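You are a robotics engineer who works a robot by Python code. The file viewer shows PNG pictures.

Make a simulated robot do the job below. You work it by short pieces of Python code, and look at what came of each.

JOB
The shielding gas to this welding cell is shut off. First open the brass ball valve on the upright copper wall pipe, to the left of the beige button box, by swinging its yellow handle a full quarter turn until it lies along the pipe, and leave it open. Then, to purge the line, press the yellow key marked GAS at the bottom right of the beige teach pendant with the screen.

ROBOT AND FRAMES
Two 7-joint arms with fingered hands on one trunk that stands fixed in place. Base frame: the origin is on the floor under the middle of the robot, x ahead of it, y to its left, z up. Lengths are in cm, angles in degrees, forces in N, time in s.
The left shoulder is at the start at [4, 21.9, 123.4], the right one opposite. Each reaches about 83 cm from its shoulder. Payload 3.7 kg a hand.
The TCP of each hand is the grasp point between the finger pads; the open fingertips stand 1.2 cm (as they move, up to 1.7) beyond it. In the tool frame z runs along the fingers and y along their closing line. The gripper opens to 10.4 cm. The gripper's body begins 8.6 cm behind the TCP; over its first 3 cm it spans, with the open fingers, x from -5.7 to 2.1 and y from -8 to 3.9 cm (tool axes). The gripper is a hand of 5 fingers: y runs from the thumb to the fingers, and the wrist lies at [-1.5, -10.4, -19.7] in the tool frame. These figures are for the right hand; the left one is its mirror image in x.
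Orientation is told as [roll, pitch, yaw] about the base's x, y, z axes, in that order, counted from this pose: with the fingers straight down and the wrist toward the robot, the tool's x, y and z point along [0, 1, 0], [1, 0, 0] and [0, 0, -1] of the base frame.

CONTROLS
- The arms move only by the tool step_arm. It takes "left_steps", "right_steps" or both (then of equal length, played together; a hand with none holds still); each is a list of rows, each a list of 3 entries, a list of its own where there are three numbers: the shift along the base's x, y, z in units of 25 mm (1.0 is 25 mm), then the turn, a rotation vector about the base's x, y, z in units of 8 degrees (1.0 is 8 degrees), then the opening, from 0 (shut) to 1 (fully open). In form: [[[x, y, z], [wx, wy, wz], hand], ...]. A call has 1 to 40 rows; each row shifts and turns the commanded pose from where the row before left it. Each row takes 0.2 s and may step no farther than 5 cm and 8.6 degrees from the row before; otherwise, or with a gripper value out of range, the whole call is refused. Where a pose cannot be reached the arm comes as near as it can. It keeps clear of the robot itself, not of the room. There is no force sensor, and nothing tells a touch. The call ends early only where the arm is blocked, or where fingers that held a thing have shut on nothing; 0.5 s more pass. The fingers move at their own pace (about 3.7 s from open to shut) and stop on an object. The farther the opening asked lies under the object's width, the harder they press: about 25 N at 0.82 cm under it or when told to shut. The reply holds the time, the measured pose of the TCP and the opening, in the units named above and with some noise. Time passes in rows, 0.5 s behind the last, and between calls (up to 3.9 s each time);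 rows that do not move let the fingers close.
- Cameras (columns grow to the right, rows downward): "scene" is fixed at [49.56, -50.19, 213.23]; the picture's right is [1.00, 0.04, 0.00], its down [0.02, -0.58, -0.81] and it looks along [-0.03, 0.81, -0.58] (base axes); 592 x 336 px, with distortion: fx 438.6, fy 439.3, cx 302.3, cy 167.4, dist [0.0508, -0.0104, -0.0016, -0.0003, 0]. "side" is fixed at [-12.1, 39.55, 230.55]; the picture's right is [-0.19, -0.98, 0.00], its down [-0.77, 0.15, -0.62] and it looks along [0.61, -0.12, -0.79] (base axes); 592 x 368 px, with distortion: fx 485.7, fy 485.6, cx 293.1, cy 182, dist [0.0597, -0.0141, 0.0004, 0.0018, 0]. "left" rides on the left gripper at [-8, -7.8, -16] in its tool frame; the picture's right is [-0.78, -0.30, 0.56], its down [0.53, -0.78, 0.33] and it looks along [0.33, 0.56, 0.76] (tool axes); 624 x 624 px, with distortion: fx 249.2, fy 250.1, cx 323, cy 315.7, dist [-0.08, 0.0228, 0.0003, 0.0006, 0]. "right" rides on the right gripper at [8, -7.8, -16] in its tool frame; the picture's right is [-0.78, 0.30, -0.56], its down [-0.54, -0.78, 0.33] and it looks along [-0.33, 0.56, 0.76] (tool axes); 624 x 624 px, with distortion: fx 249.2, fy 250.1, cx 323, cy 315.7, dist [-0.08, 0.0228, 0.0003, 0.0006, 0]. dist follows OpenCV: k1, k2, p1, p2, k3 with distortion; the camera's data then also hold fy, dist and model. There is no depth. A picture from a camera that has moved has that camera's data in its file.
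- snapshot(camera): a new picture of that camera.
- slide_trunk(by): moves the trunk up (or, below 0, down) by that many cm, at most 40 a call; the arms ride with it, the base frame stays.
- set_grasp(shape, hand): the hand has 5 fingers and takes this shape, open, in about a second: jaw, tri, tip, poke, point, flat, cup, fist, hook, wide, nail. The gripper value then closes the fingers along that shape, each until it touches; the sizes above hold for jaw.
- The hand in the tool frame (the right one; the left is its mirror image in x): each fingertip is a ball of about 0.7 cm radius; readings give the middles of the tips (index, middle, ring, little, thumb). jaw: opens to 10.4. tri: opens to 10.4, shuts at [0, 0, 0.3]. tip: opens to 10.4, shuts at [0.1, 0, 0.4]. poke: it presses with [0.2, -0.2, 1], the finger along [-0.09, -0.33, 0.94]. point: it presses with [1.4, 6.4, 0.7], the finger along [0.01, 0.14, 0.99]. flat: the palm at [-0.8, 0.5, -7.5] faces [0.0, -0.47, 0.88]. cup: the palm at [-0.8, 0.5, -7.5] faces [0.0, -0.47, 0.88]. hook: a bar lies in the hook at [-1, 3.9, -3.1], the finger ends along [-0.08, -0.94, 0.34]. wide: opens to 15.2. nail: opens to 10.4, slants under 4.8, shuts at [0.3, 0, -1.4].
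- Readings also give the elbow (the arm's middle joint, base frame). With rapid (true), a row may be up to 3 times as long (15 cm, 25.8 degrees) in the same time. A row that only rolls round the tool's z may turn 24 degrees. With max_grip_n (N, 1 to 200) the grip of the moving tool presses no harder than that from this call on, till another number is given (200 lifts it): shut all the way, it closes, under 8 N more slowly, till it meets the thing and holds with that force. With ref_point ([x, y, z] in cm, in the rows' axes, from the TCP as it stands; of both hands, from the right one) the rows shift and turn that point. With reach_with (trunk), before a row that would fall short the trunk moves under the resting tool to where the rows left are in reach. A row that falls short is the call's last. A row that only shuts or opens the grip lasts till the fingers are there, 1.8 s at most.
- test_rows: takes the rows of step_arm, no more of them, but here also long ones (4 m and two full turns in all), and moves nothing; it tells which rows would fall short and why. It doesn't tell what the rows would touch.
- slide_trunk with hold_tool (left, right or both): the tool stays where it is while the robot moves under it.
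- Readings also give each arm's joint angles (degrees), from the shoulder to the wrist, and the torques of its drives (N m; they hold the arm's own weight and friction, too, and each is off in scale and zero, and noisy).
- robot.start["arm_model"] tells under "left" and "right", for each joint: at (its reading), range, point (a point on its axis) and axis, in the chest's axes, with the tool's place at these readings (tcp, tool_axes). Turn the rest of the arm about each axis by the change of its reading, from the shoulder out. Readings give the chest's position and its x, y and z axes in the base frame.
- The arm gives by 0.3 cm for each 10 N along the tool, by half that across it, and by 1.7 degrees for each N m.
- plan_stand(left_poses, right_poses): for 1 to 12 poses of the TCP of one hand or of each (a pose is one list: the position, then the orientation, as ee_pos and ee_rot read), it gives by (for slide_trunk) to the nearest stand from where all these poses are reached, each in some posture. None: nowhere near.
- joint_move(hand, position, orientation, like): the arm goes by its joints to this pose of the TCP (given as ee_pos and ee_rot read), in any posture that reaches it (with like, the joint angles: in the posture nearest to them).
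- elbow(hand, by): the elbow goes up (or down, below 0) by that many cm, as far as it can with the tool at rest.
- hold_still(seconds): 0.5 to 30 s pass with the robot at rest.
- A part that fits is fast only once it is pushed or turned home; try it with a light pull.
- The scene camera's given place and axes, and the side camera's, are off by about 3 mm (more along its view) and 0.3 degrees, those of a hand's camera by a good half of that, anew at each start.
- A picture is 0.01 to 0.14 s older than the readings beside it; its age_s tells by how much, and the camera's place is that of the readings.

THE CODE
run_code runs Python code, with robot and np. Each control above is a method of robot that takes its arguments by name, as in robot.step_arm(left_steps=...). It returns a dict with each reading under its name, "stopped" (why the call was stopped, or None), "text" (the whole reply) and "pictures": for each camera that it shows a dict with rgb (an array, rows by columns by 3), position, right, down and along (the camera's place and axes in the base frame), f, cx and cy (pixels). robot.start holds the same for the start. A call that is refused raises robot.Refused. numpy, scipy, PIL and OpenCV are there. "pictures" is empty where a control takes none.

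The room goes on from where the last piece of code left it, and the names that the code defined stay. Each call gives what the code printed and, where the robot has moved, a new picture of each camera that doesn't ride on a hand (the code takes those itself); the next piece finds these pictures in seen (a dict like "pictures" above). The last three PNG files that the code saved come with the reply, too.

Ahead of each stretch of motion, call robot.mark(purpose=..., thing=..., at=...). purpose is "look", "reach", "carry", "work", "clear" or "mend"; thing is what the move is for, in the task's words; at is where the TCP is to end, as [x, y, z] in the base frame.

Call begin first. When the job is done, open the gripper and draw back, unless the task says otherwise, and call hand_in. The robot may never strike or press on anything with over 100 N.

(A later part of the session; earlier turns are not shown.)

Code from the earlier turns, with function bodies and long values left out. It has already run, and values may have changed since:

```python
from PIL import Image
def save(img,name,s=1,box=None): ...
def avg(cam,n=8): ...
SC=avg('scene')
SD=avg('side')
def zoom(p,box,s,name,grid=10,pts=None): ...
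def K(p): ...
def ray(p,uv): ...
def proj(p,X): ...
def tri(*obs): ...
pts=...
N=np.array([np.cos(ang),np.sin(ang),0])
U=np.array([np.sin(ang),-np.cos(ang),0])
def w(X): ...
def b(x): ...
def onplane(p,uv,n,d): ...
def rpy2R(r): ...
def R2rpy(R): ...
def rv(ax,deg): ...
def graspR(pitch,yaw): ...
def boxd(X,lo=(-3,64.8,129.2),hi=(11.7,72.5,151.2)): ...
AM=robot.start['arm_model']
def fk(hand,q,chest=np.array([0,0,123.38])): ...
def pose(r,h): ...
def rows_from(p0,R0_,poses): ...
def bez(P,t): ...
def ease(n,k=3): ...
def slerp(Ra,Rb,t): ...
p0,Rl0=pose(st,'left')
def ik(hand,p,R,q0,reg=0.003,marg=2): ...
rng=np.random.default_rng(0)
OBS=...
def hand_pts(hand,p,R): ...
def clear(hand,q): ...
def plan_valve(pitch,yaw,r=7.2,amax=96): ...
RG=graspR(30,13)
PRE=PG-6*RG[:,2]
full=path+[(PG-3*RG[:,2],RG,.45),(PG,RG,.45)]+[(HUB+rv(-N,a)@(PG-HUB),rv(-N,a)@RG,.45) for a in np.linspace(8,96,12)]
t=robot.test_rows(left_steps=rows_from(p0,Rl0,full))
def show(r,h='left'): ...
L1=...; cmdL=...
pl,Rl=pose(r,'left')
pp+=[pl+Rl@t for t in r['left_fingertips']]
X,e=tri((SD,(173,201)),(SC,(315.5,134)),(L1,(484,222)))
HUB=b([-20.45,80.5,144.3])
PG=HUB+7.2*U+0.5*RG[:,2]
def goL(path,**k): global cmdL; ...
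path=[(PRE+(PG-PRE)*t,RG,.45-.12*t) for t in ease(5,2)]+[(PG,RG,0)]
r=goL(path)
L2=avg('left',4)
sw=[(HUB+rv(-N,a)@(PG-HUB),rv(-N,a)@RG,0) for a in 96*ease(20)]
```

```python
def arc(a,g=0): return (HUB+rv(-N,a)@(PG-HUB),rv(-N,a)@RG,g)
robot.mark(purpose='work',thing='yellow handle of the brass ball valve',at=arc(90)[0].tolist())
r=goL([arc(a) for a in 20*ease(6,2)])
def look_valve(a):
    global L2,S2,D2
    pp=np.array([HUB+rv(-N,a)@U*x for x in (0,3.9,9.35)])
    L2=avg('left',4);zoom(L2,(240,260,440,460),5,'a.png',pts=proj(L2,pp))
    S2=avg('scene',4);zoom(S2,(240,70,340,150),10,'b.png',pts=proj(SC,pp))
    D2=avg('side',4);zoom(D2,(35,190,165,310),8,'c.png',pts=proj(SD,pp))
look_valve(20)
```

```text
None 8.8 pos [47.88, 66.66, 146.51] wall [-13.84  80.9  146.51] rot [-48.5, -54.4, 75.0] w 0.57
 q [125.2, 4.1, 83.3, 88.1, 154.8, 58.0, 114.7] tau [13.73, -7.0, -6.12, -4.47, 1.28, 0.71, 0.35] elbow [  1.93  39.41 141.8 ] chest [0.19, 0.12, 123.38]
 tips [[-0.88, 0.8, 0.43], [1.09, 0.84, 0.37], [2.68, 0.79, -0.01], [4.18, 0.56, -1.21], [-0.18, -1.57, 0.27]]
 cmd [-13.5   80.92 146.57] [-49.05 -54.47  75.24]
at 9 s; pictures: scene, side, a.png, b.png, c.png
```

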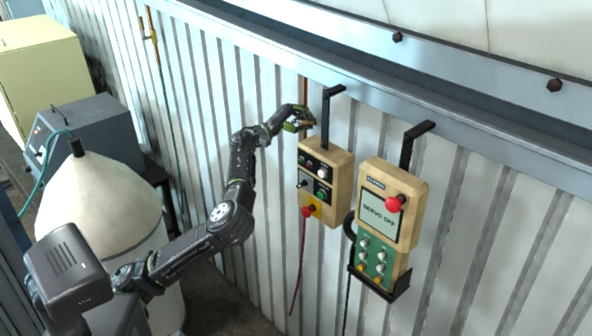

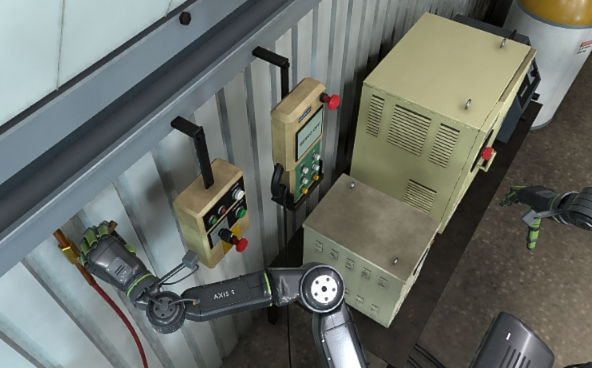

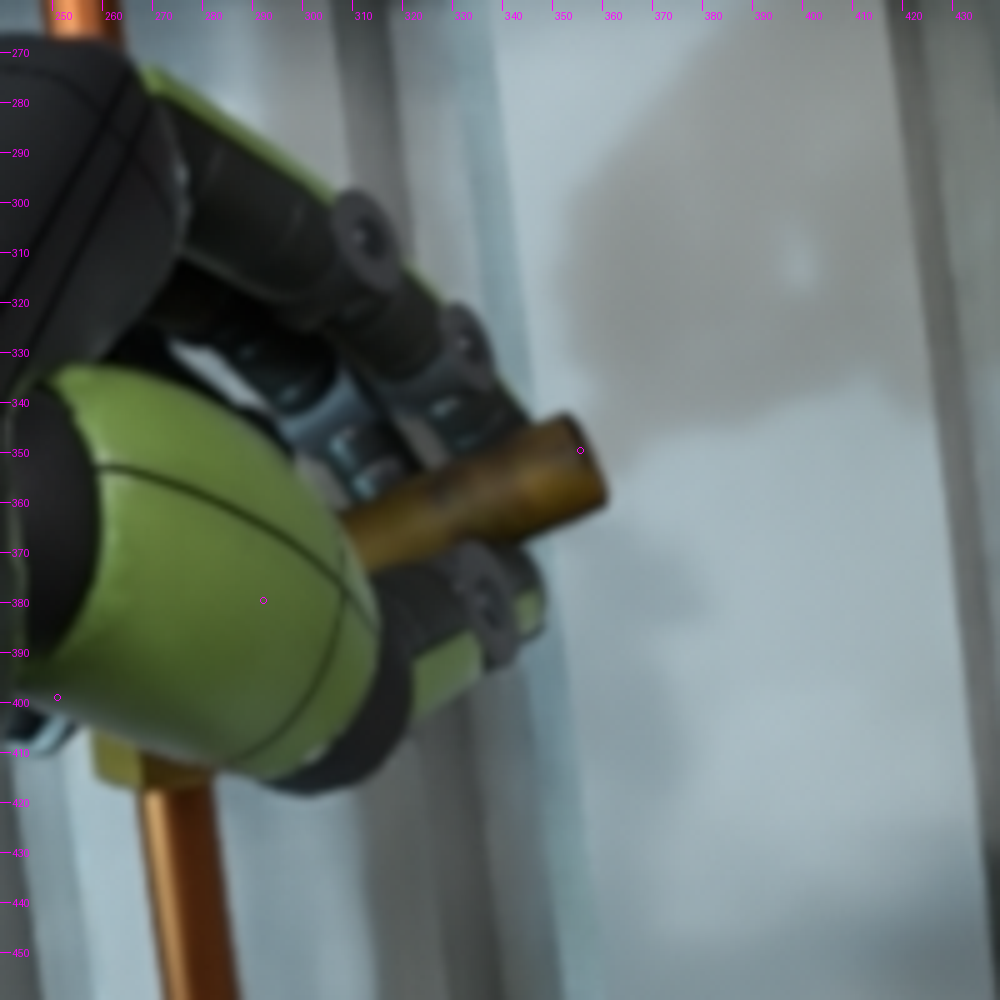

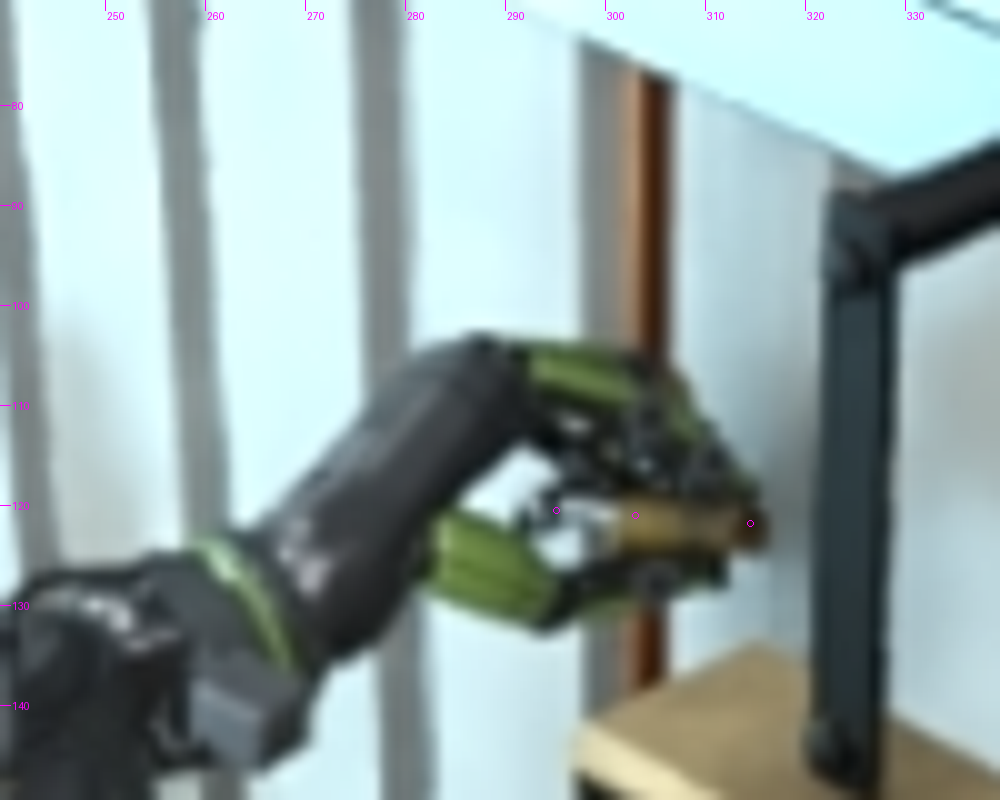

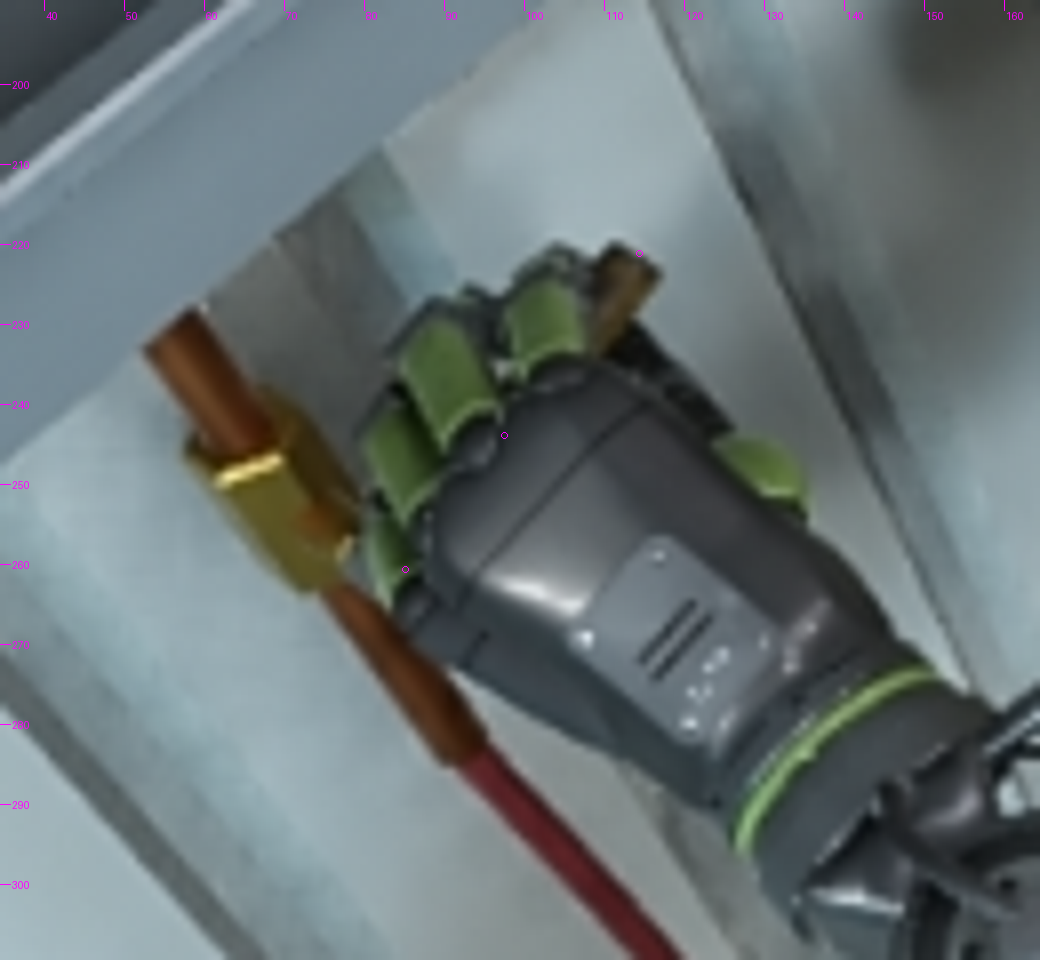

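```python
sw=[arc(a) for a in 20+71.5*ease(16,3)]
t=robot.test_rows(left_steps=rows_from(*cmdL,sw));print(t['text'])
if t['text'].startswith('every'):
    robot.mark(purpose='work',thing='yellow handle of the brass ball valve',at=sw[-1][0].tolist())
    r=goL(sw);look_valve(90)
```

```text
every row is in reach
left fingertips at the last pose, as now bent (base frame): [[43.2, 72.2, 152.7], [43.6, 72.3, 150.8], [43.6, 72.2, 149.1], [42.9, 71.8, 147.3], [43.8, 70.0, 151.9]]
None 12.3 pos [43.34, 71.5, 151.55] wall [-20.48  81.06 151.55] rot [-103.6, 1.2, 104.8] w 0.63
 q [146.5, 7.1, 103.5, 86.2, 157.1, 34.2, 153.7] tau [14.57, -11.45, -6.77, -8.56, 1.71, 1.44, 0.42] elbow [ -4.46  34.65 149.25] chest [0.3, 0.2, 123.38]
 tips [[-0.61, 0.81, 0.36], [1.1, 0.68, 0.28], [2.75, 0.53, -0.01], [4.28, 0.75, -1.18], [0.16, -1.31, 0.22]]
 cmd [-20.4   80.92 151.62] [-103.75    1.3   104.59]
at 12 s; pictures: scene, side, a.png, b.png, c.png
```

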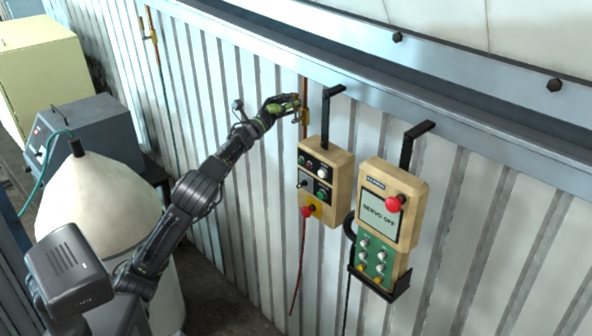

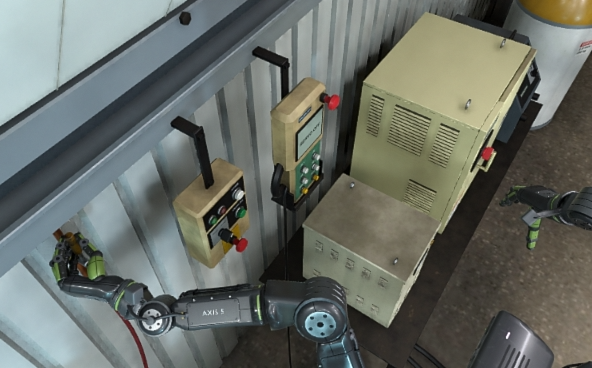

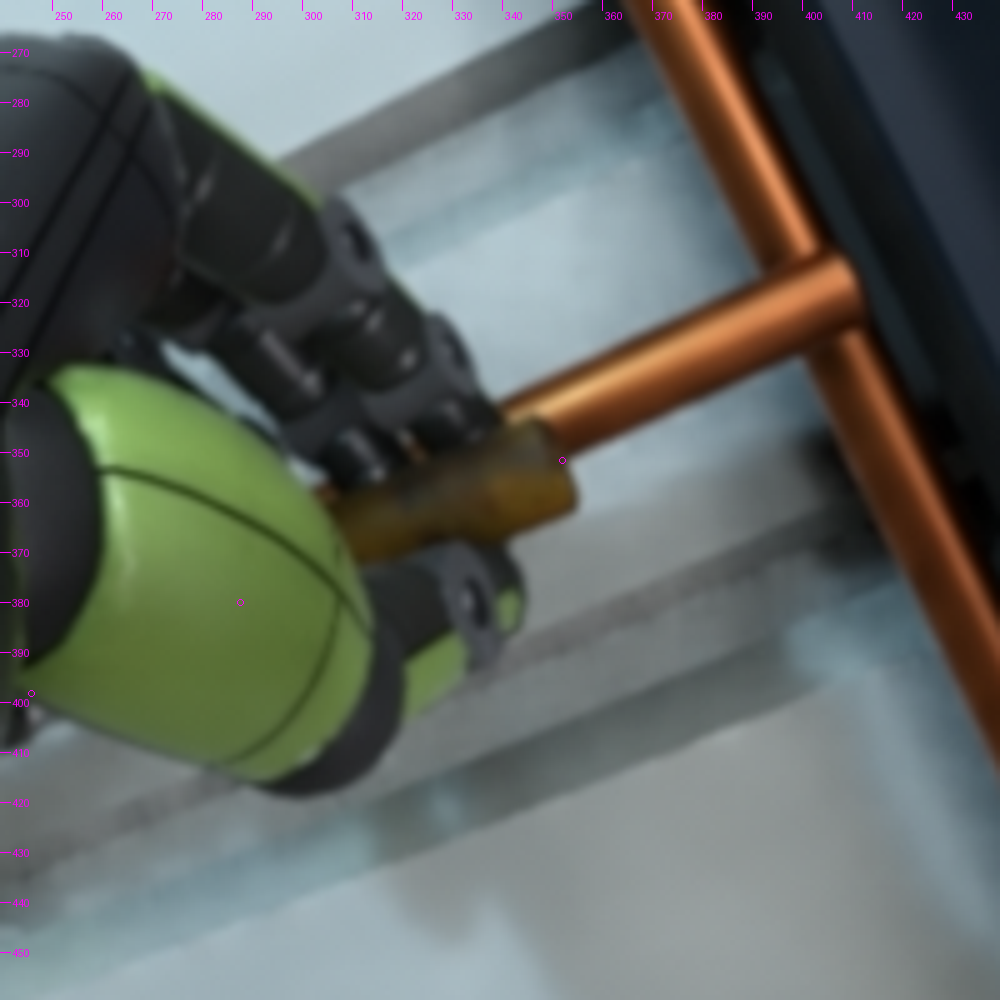

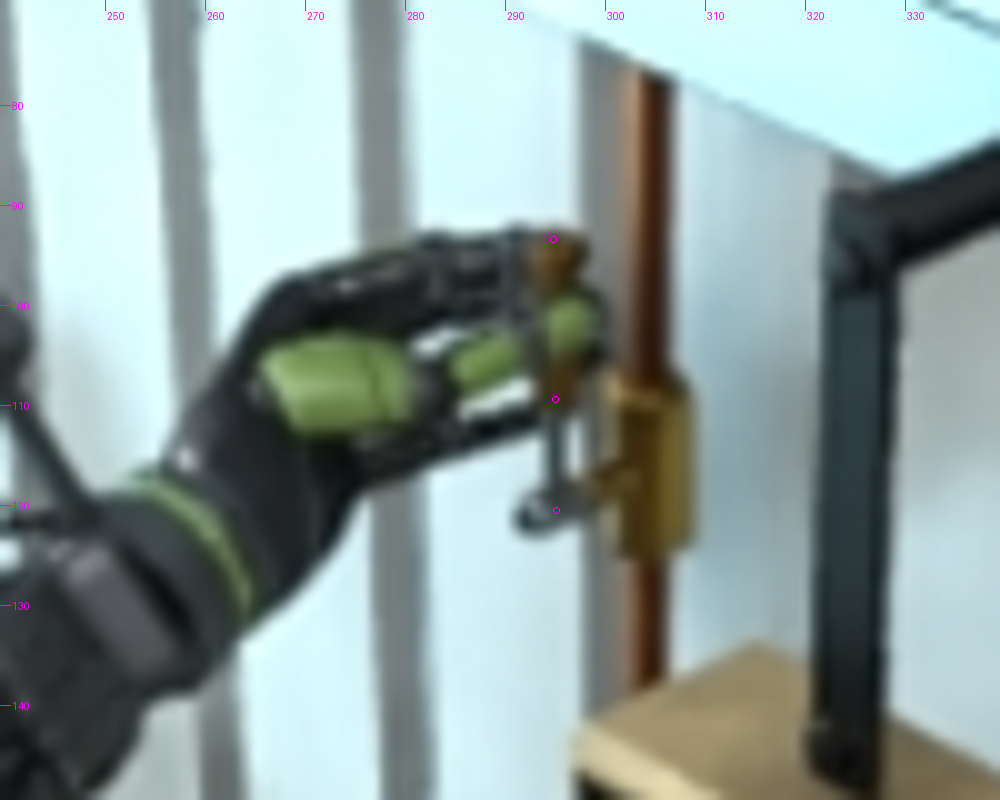

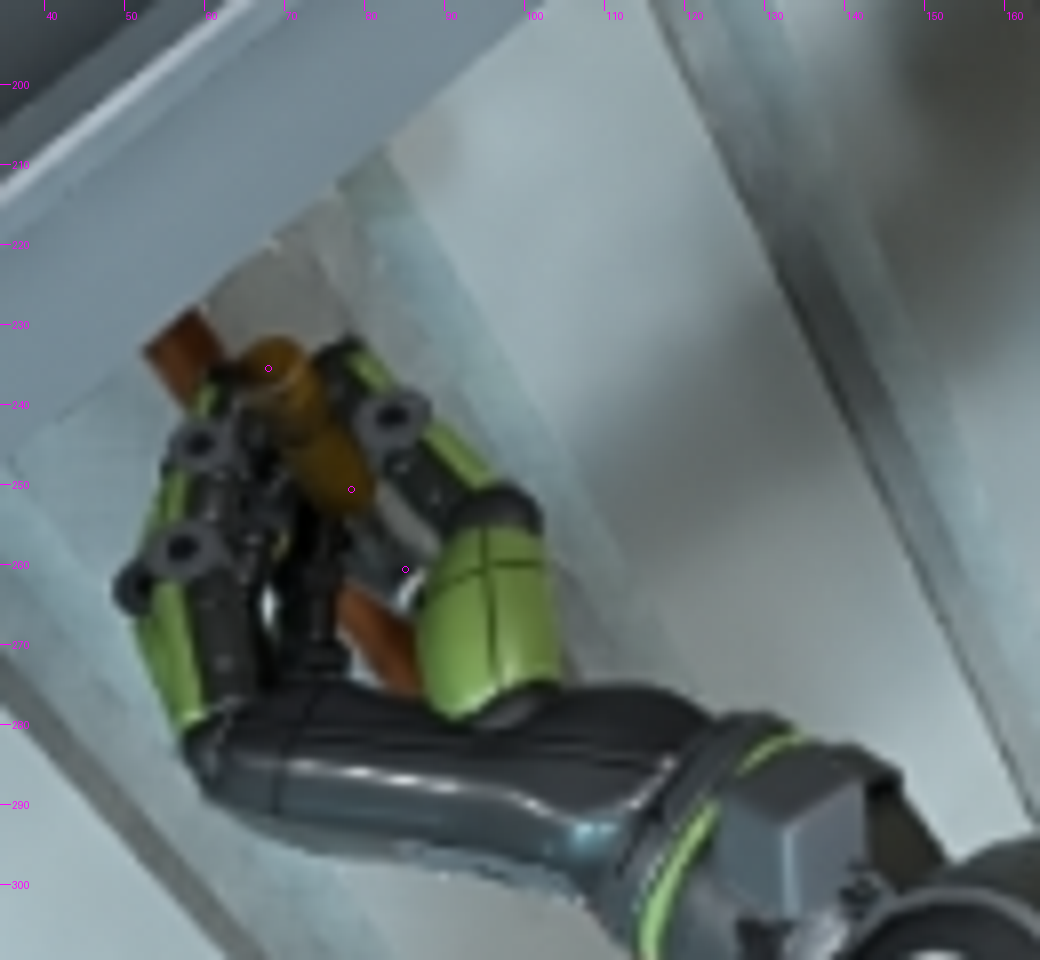

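```python
D2a=D2;S2a=S2
robot.mark(purpose='work',thing='yellow handle of the brass ball valve',at=arc(94.5)[0].tolist())
r=goL([arc(93),arc(94.5)]);look_valve(90)
zoom(D2a,(50,220,100,275),12,'t1.png');zoom(D2,(50,220,100,275),12,'t2.png')
Image.fromarray(np.hstack([np.array(Image.open('t1.png')),np.array(Image.open('t2.png'))])).save('c.png')
import os;os.remove('t1.png');os.remove('t2.png')
```

```text
None 13.1 pos [43.29, 71.7, 151.6] wall [-20.66  81.17 151.6 ] rot [-105.3, 3.9, 104.5] w 0.56
 q [147.5, 7.3, 104.5, 86.2, 157.3, 33.2, 155.2] tau [15.37, -11.58, -8.05, -8.96, 2.17, 1.43, 0.64] elbow [ -4.83  34.3  149.29] chest [0.41, 0.16, 123.41]
 tips [[-0.72, 0.77, 0.44], [1.14, 0.62, 0.38], [2.81, 0.48, -0.05], [4.28, 0.75, -1.18], [0.18, -1.4, 0.21]]
 cmd [-20.78  80.92 151.61] [-105.25    3.9   104.52]
at 13 s; pictures: scene, side, a.png, b.png, c.png
```

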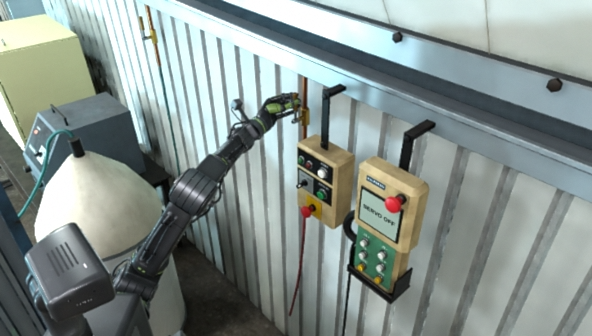

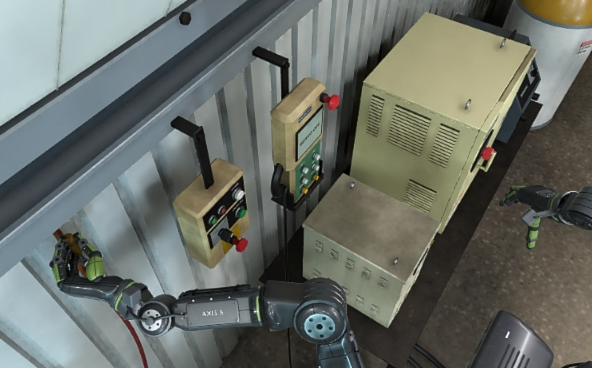

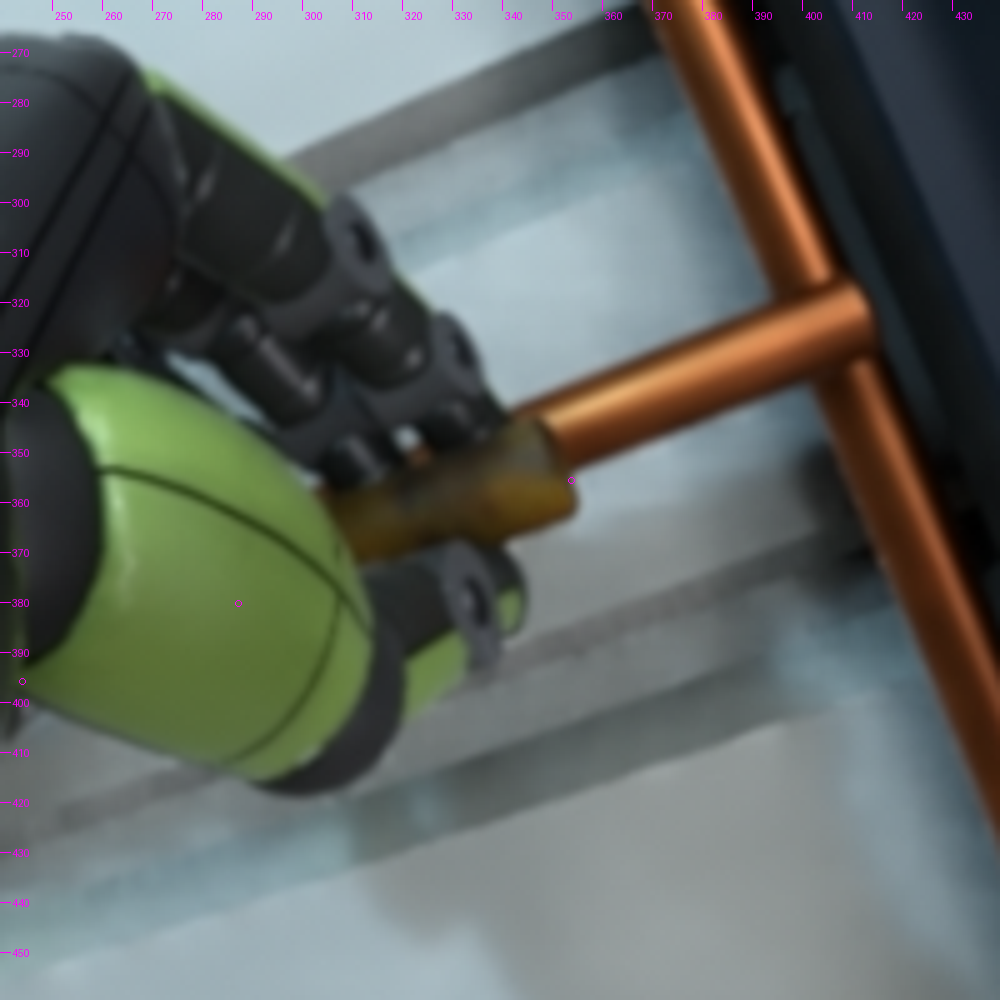

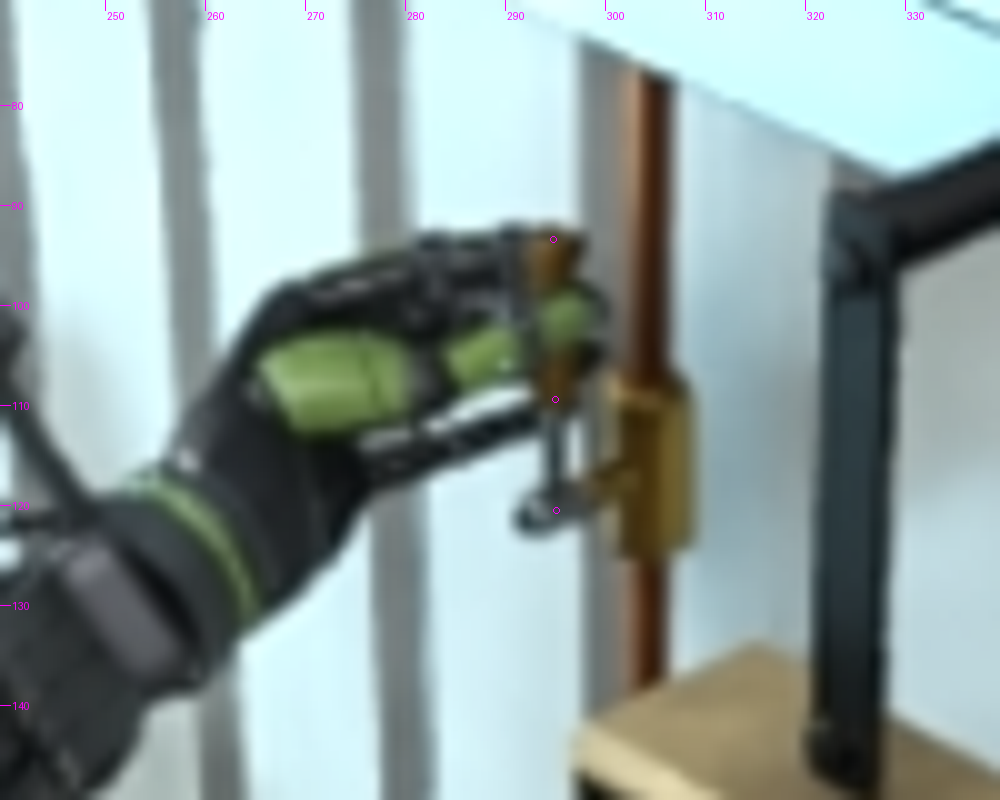

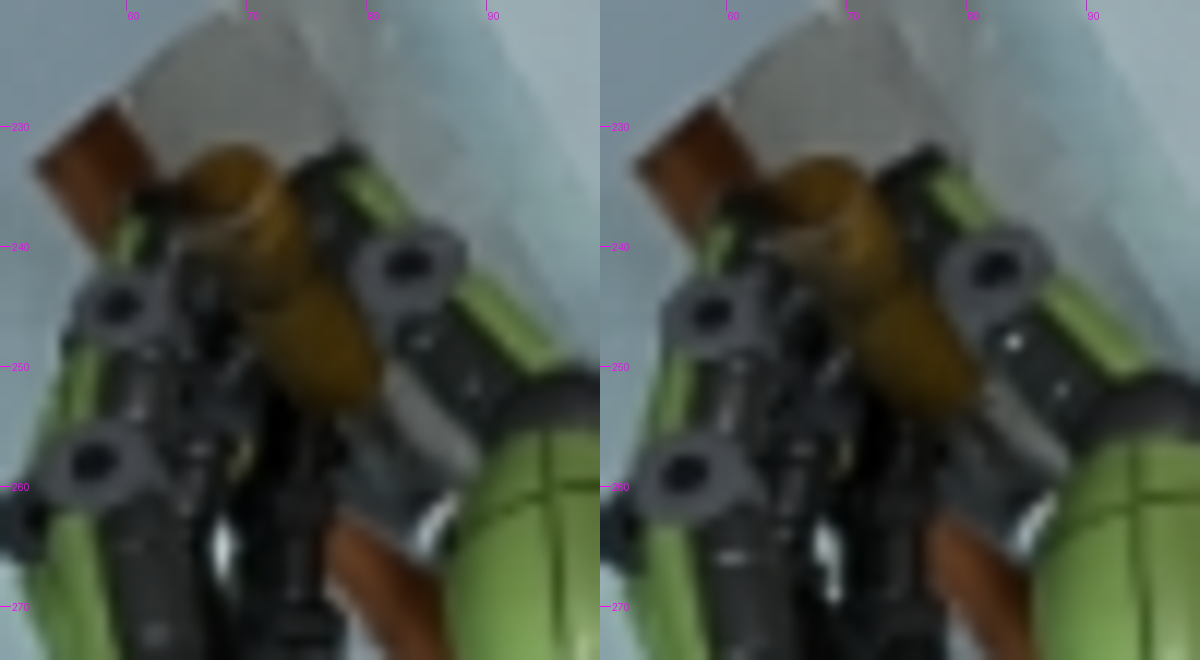

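```python
pe,Re=cmdL
END=pe-6*Re[:,2]-9*N
path=[(pe,Re,0.42)]+[(bez([pe,pe-7*Re[:,2],END],t),Re,0.42+0.58*max(0,(t-0.25)/0.75)) for t in ease(8,3)]
t=robot.test_rows(left_steps=rows_from(*cmdL,path));print(t['text'])
if t['text'].startswith('every'):
    robot.mark(purpose='clear',thing='yellow handle of the brass ball valve',at=END.tolist())
    r=goL(path);look_valve(90)
    zoom(L2,(200,200,500,500),4,'a.png')
GAS=np.array([64.5,18.45,132.0])
p0r,Rr0=pose(r,'right')
for pitch in (-15,-5,5,15):
    for yaw in (-10,0,10):
        R=graspR(pitch,yaw);pc=GAS-R@[0.2,-0.2,1]
        pre=pc-6*N
        path=[(bez([p0r,pre-15*N,pre],t),slerp(Rr0,R,t/0.85),1) for t in ease(20)]+[(pc+0.8*N,R,1)]
        print(pitch,yaw,robot.test_rows(right_steps=rows_from(p0r,Rr0,path))['text'].split('\n')[0][:220])
```

```text
every row is in reach
left fingertips at the last pose, as now bent (base frame): [[31.0, 64.5, 150.8], [31.4, 64.4, 149.1], [31.5, 64.2, 147.4], [30.8, 64.1, 145.6], [31.6, 62.5, 150.1]]
None 16.3 pos [30.93, 63.78, 150.34] wall [-23.7   66.81 150.34] rot [-105.2, 4.1, 104.6] w 10.41
 q [167.4, -4.8, 103.2, 115.9, 150.4, 43.8, 142.9] tau [5.1, -5.66, -1.91, -6.52, 0.38, 0.96, -0.06] elbow [ -6.97  22.86 154.28] chest [0.14, -0.02, 123.3]
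 tips [[-0.55, 5.9, 0.25], [1.2, 5.86, 0.43], [2.72, 6.08, 0.0], [4.22, 5.39, -1.78], [-0.02, -5.78, 0.24]]
 cmd [-23.59  66.86 150.03] [-105.25    3.9   104.52]
-15 -10 right hand would fall short: row 13, 14, 15, 16, 17, 18, 19, 20, 21 (row 13: joint 1, 2 at its end (1 is at the shoulder); short by 0.7 cm and 2.0 degrees; another posture of the arm reaches the last pose; with reach_wit
-15 0 right hand would fall short: row 13, 14, 15, 16, 17, 18, 19, 20, 21 (row 13: joint 1, 2 at its end (1 is at the shoulder); short by 2.2 cm and 7.0 degrees; another posture of the arm reaches the last pose; with reach_wit
-15 10 right hand would fall short: row 12, 13, 14, 15, 16, 17, 18, 19, 20, 21 (row 12: joint 1, 2 at its end (1 is at the shoulder); short by 2.4 cm and 7.0 degrees; another posture of the arm reaches the last pose; with reach
-5 -10 right hand would fall short: row 14, 15, 16, 17, 18, 19, 20, 21 (row 14: joint 1, 2 at its end (1 is at the shoulder); short by 1.4 cm and 5.0 degrees; another posture of the arm reaches the last pose; with reach_with th
-5 0 right hand would fall short: row 13, 14, 15, 16, 17, 18, 19, 20, 21 (row 13: joint 1, 2 at its end (1 is at the shoulder); short by 0.9 cm and 3.0 degrees; another posture of the arm reaches the last pose; with reach_wit
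-5 10 right hand would fall short: row 12, 13, 14, 15, 16, 17, 18, 19, 20, 21 (row 12: joint 1, 2 at its end (1 is at the shoulder); short by 1.5 cm and 4.0 degrees; another posture of the arm reaches the last pose; with reach
5 -10 right hand would fall short: row 15, 16, 17, 18, 19, 20, 21 (row 15: joint 1, 2 at its end (1 is at the shoulder); short by 2.2 cm and 6.0 degrees; another posture of the arm reaches the last pose; with reach_with the ro
5 0 right hand would fall short: row 14, 15, 16, 17, 18, 19, 20, 21 (row 14: joint 1, 2 at its end (1 is at the shoulder); short by 1.8 cm and 5.0 degrees; another posture of the arm reaches the last pose; with reach_with th
5 10 right hand would fall short: row 12, 13, 14, 15, 16, 17, 18, 19, 20, 21 (row 12: joint 1, 2 at its end (1 is at the shoulder); short by 1.1 cm and 3.0 degrees; another posture of the arm reaches the last pose; with reach
15 -10 right hand would fall short: row 15, 16, 17, 18, 19, 20, 21 (row 15: joint 1, 2 at its end (1 is at the shoulder); short by 1.4 cm and 4.0 degrees; another posture of the arm reaches the last pose; with reach_with the ro
15 0 right hand would fall short: row 14, 15, 16, 17, 18, 19, 20, 21 (row 14: joint 1, 2 at its end (1 is at the shoulder); short by 1.1 cm and 3.0 degrees; another posture of the arm reaches the last pose; with reach_with th
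15 10 right hand would fall short: row 12, 13, 14, 15, 16, 17, 18, 19, 20, 21 (row 12: joint 1, 2 at its end (1 is at the shoulder); short by 1.1 cm and 2.0 degrees; another posture of the arm reaches the last pose; with reach
at 16 s; pictures: scene, side, b.png, c.png, a.png
```

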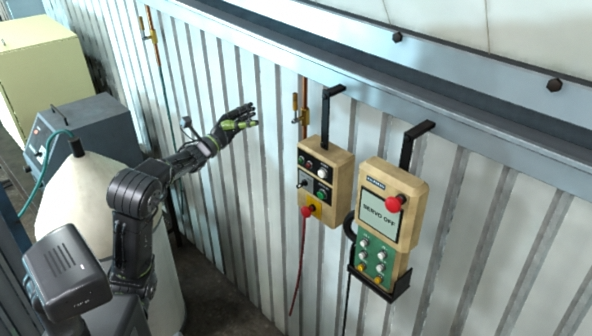

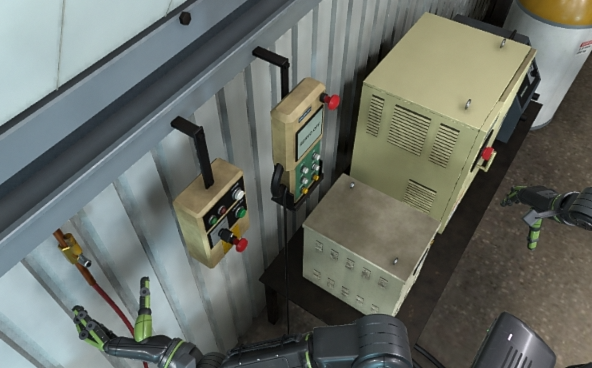

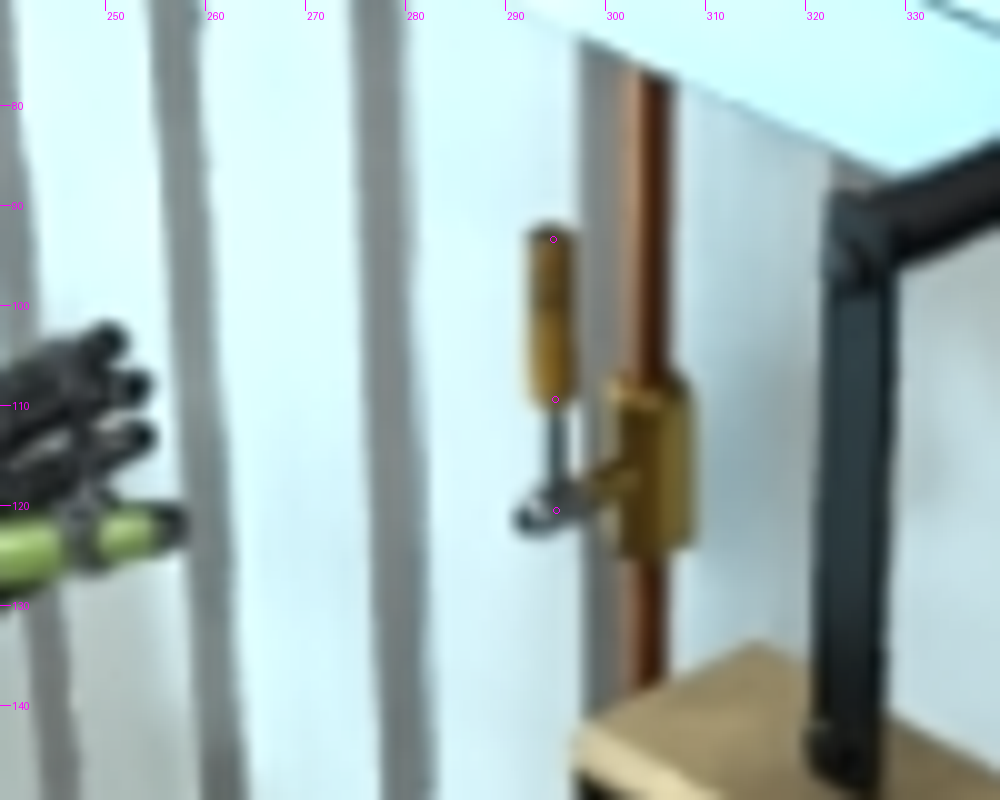

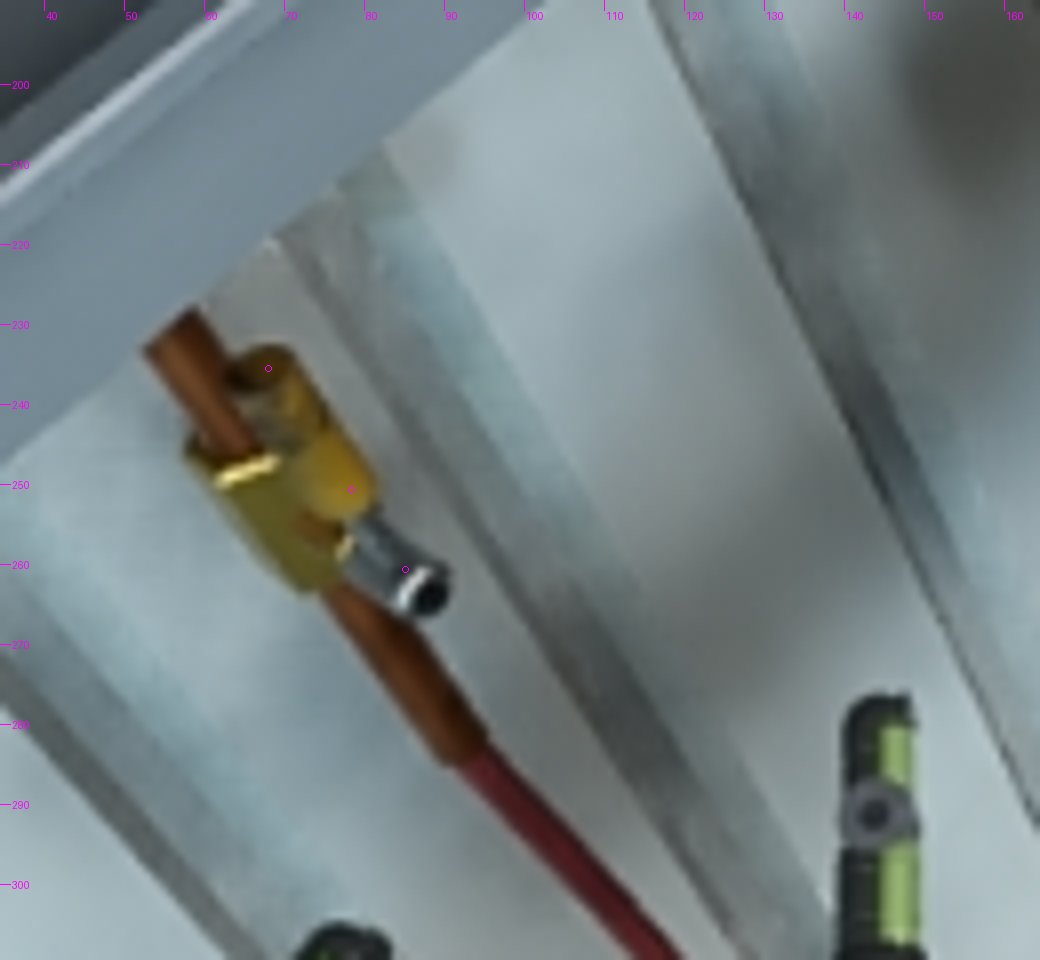

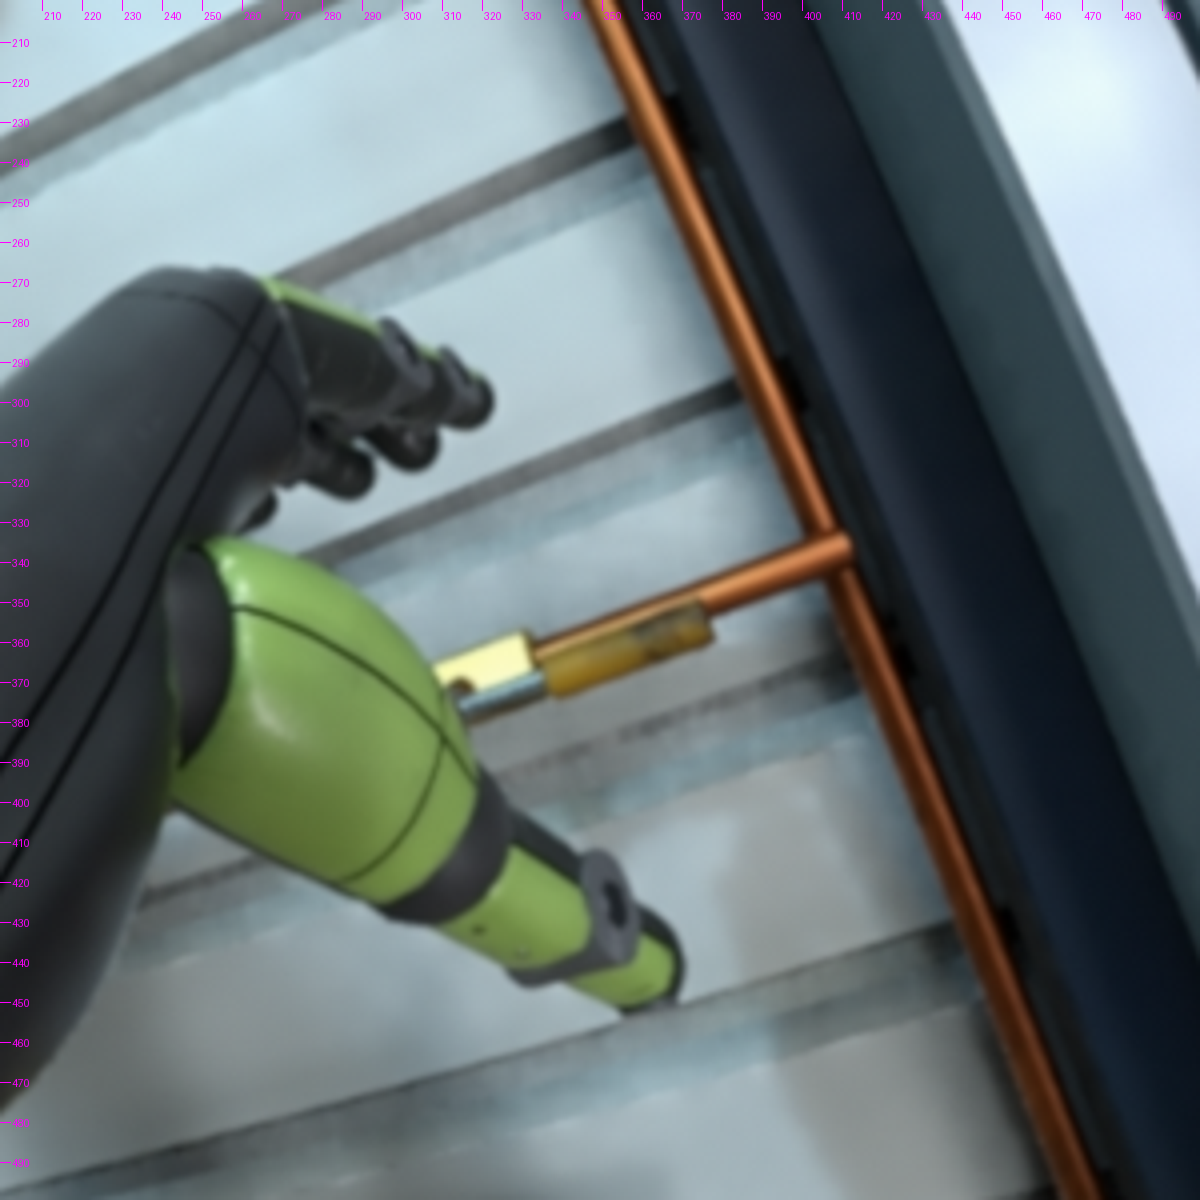

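```python
qr=np.array(r['right_joint angles']);print(qr)
TIPS={'poke':np.array([0.2,-0.2,1]),'point':np.array([1.4,6.4,0.7])}
def plan_key(shape,pitch,yaw,roll,via=(0,0,0),n=20):
    R=rv(N,roll)@graspR(pitch,yaw);pc=GAS-R@TIPS[shape]
    pre=pc-6*N
    return [(bez([p0r,pre-18*N+b(via),pre],t),slerp(Rr0,R,t/0.9),1) for t in ease(n)]+[(pc+1*N,R,1)]
for shape,pitch in (('poke',0),('poke',20),('point',10),('point',25),('point',35)):
    for roll in (-60,-30,0,30,60,90):
        path=plan_key(shape,pitch,0,roll)
        print(shape,pitch,roll,robot.test_rows(right_steps=rows_from(p0r,Rr0,path))['text'].split('\n')[0][:170])
rg=np.array(AM['right']['range'])
for shape,pitch,roll in (('poke',0,0),('point',20,0)):
    p,R,_=plan_key(shape,pitch,0,roll)[-2]
    for i in range(14):
        q1,e=ik('right',p,R,qr if i==0 else rng.uniform(rg[:,0],rg[:,1]),reg=0.001)
        if e>0.1: continue
        tr=[qr+(q1-qr)*t for t in np.linspace(0,1,21)]
        ps=np.array([fk('right',q)[0] for q in tr]);d=ps[-1]-ps[0];d/=np.linalg.norm(d)
        print(shape,q1.round(0),w(fk('right',q1)[2][3]).round(0),'dev %.1f len %.0f'%(np.linalg.norm(np.cross(ps-ps[0],d),axis=1).max(),np.linalg.norm(np.diff(ps,axis=0),axis=1).sum()))
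```

```text
[ -7.8 136.1  52.1 101.7 119.8 -81.6  44.9]
poke 0 -60 right hand would fall short: row 16, 17, 18, 19, 20, 21 (row 16: joint 1, 2 at its end (1 is at the shoulder); short by 2.3 cm and 8.0 degrees; another posture of the arm
poke 0 -30 right hand would fall short: row 15, 16, 17, 18, 19, 20, 21 (row 15: joint 1, 2 at its end (1 is at the shoulder); short by 1.4 cm and 4.0 degrees; another posture of the
poke 0 0 right hand would fall short: row 14, 15, 16, 17, 18, 19, 20, 21 (row 14: joint 1, 2 at its end (1 is at the shoulder); short by 1.2 cm and 3.0 degrees; another posture of
poke 0 30 right hand would fall short: row 13, 14, 15, 16, 17, 18, 19, 20, 21 (row 13: joint 1, 2 at its end (1 is at the shoulder); short by 1.2 cm and 3.0 degrees; another postur
poke 0 60 right hand would fall short: row 12, 13, 14, 15, 16, 17, 18, 19, 20, 21 (row 12: joint 2 at its end (1 is at the shoulder); short by 0.6 cm and 1.0 degrees; another postu
poke 0 90 right hand would fall short: row 12, 13, 14, 15, 16, 17, 18, 19, 20, 21 (row 12: joint 2 at its end (1 is at the shoulder); short by 1.6 cm and 4.0 degrees; another postu
poke 20 -60 right hand would fall short: row 13, 14, 15, 16, 17, 18, 19, 20, 21 (row 13: joint 1, 2 at its end (1 is at the shoulder); short by 0.3 cm and 1.0 degrees; another postur
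poke 20 -30 right hand would fall short: row 14, 15, 16, 17, 18, 19, 20, 21 (row 14: joint 1, 2 at its end (1 is at the shoulder); short by 0.5 cm and 1.0 degrees; another posture of
poke 20 0 right hand would fall short: row 15, 16, 17, 18, 19, 20, 21 (row 15: joint 1, 2 at its end (1 is at the shoulder); short by 2.4 cm and 5.0 degrees; another posture of the
poke 20 30 right hand would fall short: row 15, 16, 17, 18, 19, 20, 21 (row 15: joint 1, 2 at its end (1 is at the shoulder); short by 2.4 cm and 5.0 degrees; another posture of the
poke 20 60 right hand would fall short: row 14, 15, 16, 17, 18, 19, 20, 21 (row 14: joint 1, 2 at its end (1 is at the shoulder); short by 0.5 cm and 1.0 degrees; another posture of
poke 20 90 right hand would fall short: row 14, 15, 16, 17, 18, 19, 20, 21 (row 14: joint 1, 2 at its end (1 is at the shoulder); short by 0.6 cm and 1.0 degrees; another posture of
point 10 -60 right hand would fall short: row 17, 18, 19, 20, 21 (row 17: joint 1, 2 at its end (1 is at the shoulder); short by 2.2 cm and 7.0 degrees; another posture of the arm rea
point 10 -30 right hand would fall short: row 16, 17, 18, 19, 20, 21 (row 16: joint 1, 2 at its end (1 is at the shoulder); short by 1.8 cm and 5.0 degrees; another posture of the arm
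point 10 0 right hand would fall short: row 15, 16, 17, 18, 19, 20, 21 (row 15: joint 1, 2 at its end (1 is at the shoulder); short by 2.3 cm and 6.0 degrees; another posture of the
point 10 30 right hand would fall short: row 13, 14, 15, 16, 17, 18, 19, 20, 21 (row 13: joint 1, 2 at its end (1 is at the shoulder); short by 1.0 cm and 2.0 degrees; another postur
point 10 60 right hand would fall short: row 12, 13, 14, 15, 16, 17, 18, 19, 20, 21 (row 12: joint 1, 2 at its end (1 is at the shoulder); short by 1.4 cm and 3.0 degrees; another po
point 10 90 right hand would fall short: row 11, 12, 13, 14, 15, 16, 17, 18, 19, 20, 21 (row 11: joint 2 at its end (1 is at the shoulder); short by 0.5 cm and 1.0 degrees; another p
point 25 -60 right hand would fall short: row 17, 18, 19, 20, 21 (row 17: joint 1, 2 at its end (1 is at the shoulder); short by 1.0 cm and 3.0 degrees; another posture of the arm rea
point 25 -30 right hand would fall short: row 17, 18, 19, 20, 21 (row 17: joint 1, 2 at its end (1 is at the shoulder); short by 1.9 cm and 5.0 degrees; another posture of the arm rea
point 25 0 right hand would fall short: row 16, 17, 18, 19, 20, 21 (row 16: joint 1, 2 at its end (1 is at the shoulder); short by 1.4 cm and 3.0 degrees; another posture of the arm
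point 25 30 right hand would fall short: row 15, 16, 17, 18, 19, 20, 21 (row 15: joint 1, 2 at its end (1 is at the shoulder); short by 0.9 cm and 2.0 degrees; another posture of the
point 25 60 right hand would fall short: row 14, 15, 16, 17, 18, 19, 20, 21 (row 14: joint 1, 2 at its end (1 is at the shoulder); short by 0.4 cm and 1.0 degrees; another posture of
point 25 90 right hand would fall short: row 14, 15, 16, 17, 18, 19, 20, 21 (row 14: joint 1, 2 at its end (1 is at the shoulder); short by 1.1 cm and 3.0 degrees; another posture of
point 35 -60 right hand would fall short: row 16, 17, 18, 19, 20, 21 (row 16: joint 1, 2 at its end (1 is at the shoulder); short by 0.7 cm and 2.0 degrees; another posture of the arm
point 35 -30 right hand would fall short: row 17, 18, 19, 20, 21 (row 17: joint 1, 2 at its end (1 is at the shoulder); short by 1.9 cm and 4.0 degrees; another posture of the arm rea
point 35 0 right hand would fall short: row 17, 18, 19, 20, 21 (row 17: joint 1, 2 at its end (1 is at the shoulder); short by 2.2 cm and 4.0 degrees; another posture of the arm rea
point 35 30 right hand would fall short: row 16, 17, 18, 19, 20, 21 (row 16: joint 1, 2 at its end (1 is at the shoulder); short by 0.8 cm and 1.0 degrees; another posture of the arm
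point 35 60 right hand would fall short: row 16, 17, 18, 19, 20, 21 (row 16: joint 1, 2 at its end (1 is at the shoulder); short by 1.5 cm and 3.0 degrees; another posture of the arm
point 35 90 right hand would fall short: row 16, 17, 18, 19, 20, 21 (row 16: joint 1, 2 at its end (1 is at the shoulder); short by 1.8 cm and 5.0 degrees; another posture of the arm
poke [ 65.   9. -58.  86. -73. -21. 125.] [ 41.   6. 111.] dev 42.2 len 136
poke [ 70.  11. -65.  86. 108.  27. -51.] [ 42.   5. 113.] dev 28.7 len 93
poke [ 51.  -5. -34.  86.   5.  -2.  24.] [ 33.   8. 105.] dev 39.5 len 122
poke [ 53.  -1. -39.  86. 115.   5. -82.] [ 35.   8. 106.] dev 28.3 len 92
poke [ 73.  13. -70.  86. 110.  31. -48.] [ 43.   5. 115.] dev 28.5 len 93
poke [  50.   -6.  -33.   86. -162.    2. -170.] [ 33.   8. 105.] dev 33.9 len 145
poke [ 46. -14. -23.  86.  73. -11. -56.] [ 29.  10. 103.] dev 33.5 len 105
poke [  44.  -19.  -17.   86. -106.   17.  117.] [ 26.  11. 103.] dev 40.4 len 139
poke [ 45. -16. -21.  86.  74. -13. -59.] [ 28.  10. 103.] dev 33.5 len 105
poke [  50.   -6.  -33.   86. -162.    2. -170.] [ 33.   8. 105.] dev 33.9 len 145
poke [ 77.  14. -75.  86. 112.  34. -46.] [ 44.   5. 117.] dev 28.4 len 92
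point [ 58.  12. -48.  96.   7. -23.  42.] [ 41.   3. 108.] dev 36.7 len 111
point [  40.  -21.  -11.   96. -142.   41.  148.] [ 24.  10. 102.] dev 33.6 len 125
point [  54.    7.  -40.   96. -162.   24. -156.] [ 39.   4. 106.] dev 31.4 len 129
point [ 100.   22. -104.   96.  -37.  -39.  134.] [ 46.   1. 128.] dev 39.2 len 123
point [ 71.  20. -66.  96. -17. -24.  83.] [ 45.   2. 114.] dev 37.9 len 116
point [ 40. -21. -11.  96.  38. -41. -32.] [ 24.  10. 102.] dev 36.2 len 109
point [ 40. -21. -11.  96.  38. -41. -32.] [ 24.  10. 102.] dev 36.2 len 109
point [ 63.  15. -54.  96.  -2. -22.  57.] [ 43.   3. 110.] dev 37.2 len 112
at 16 s; pictures: scene, side
```

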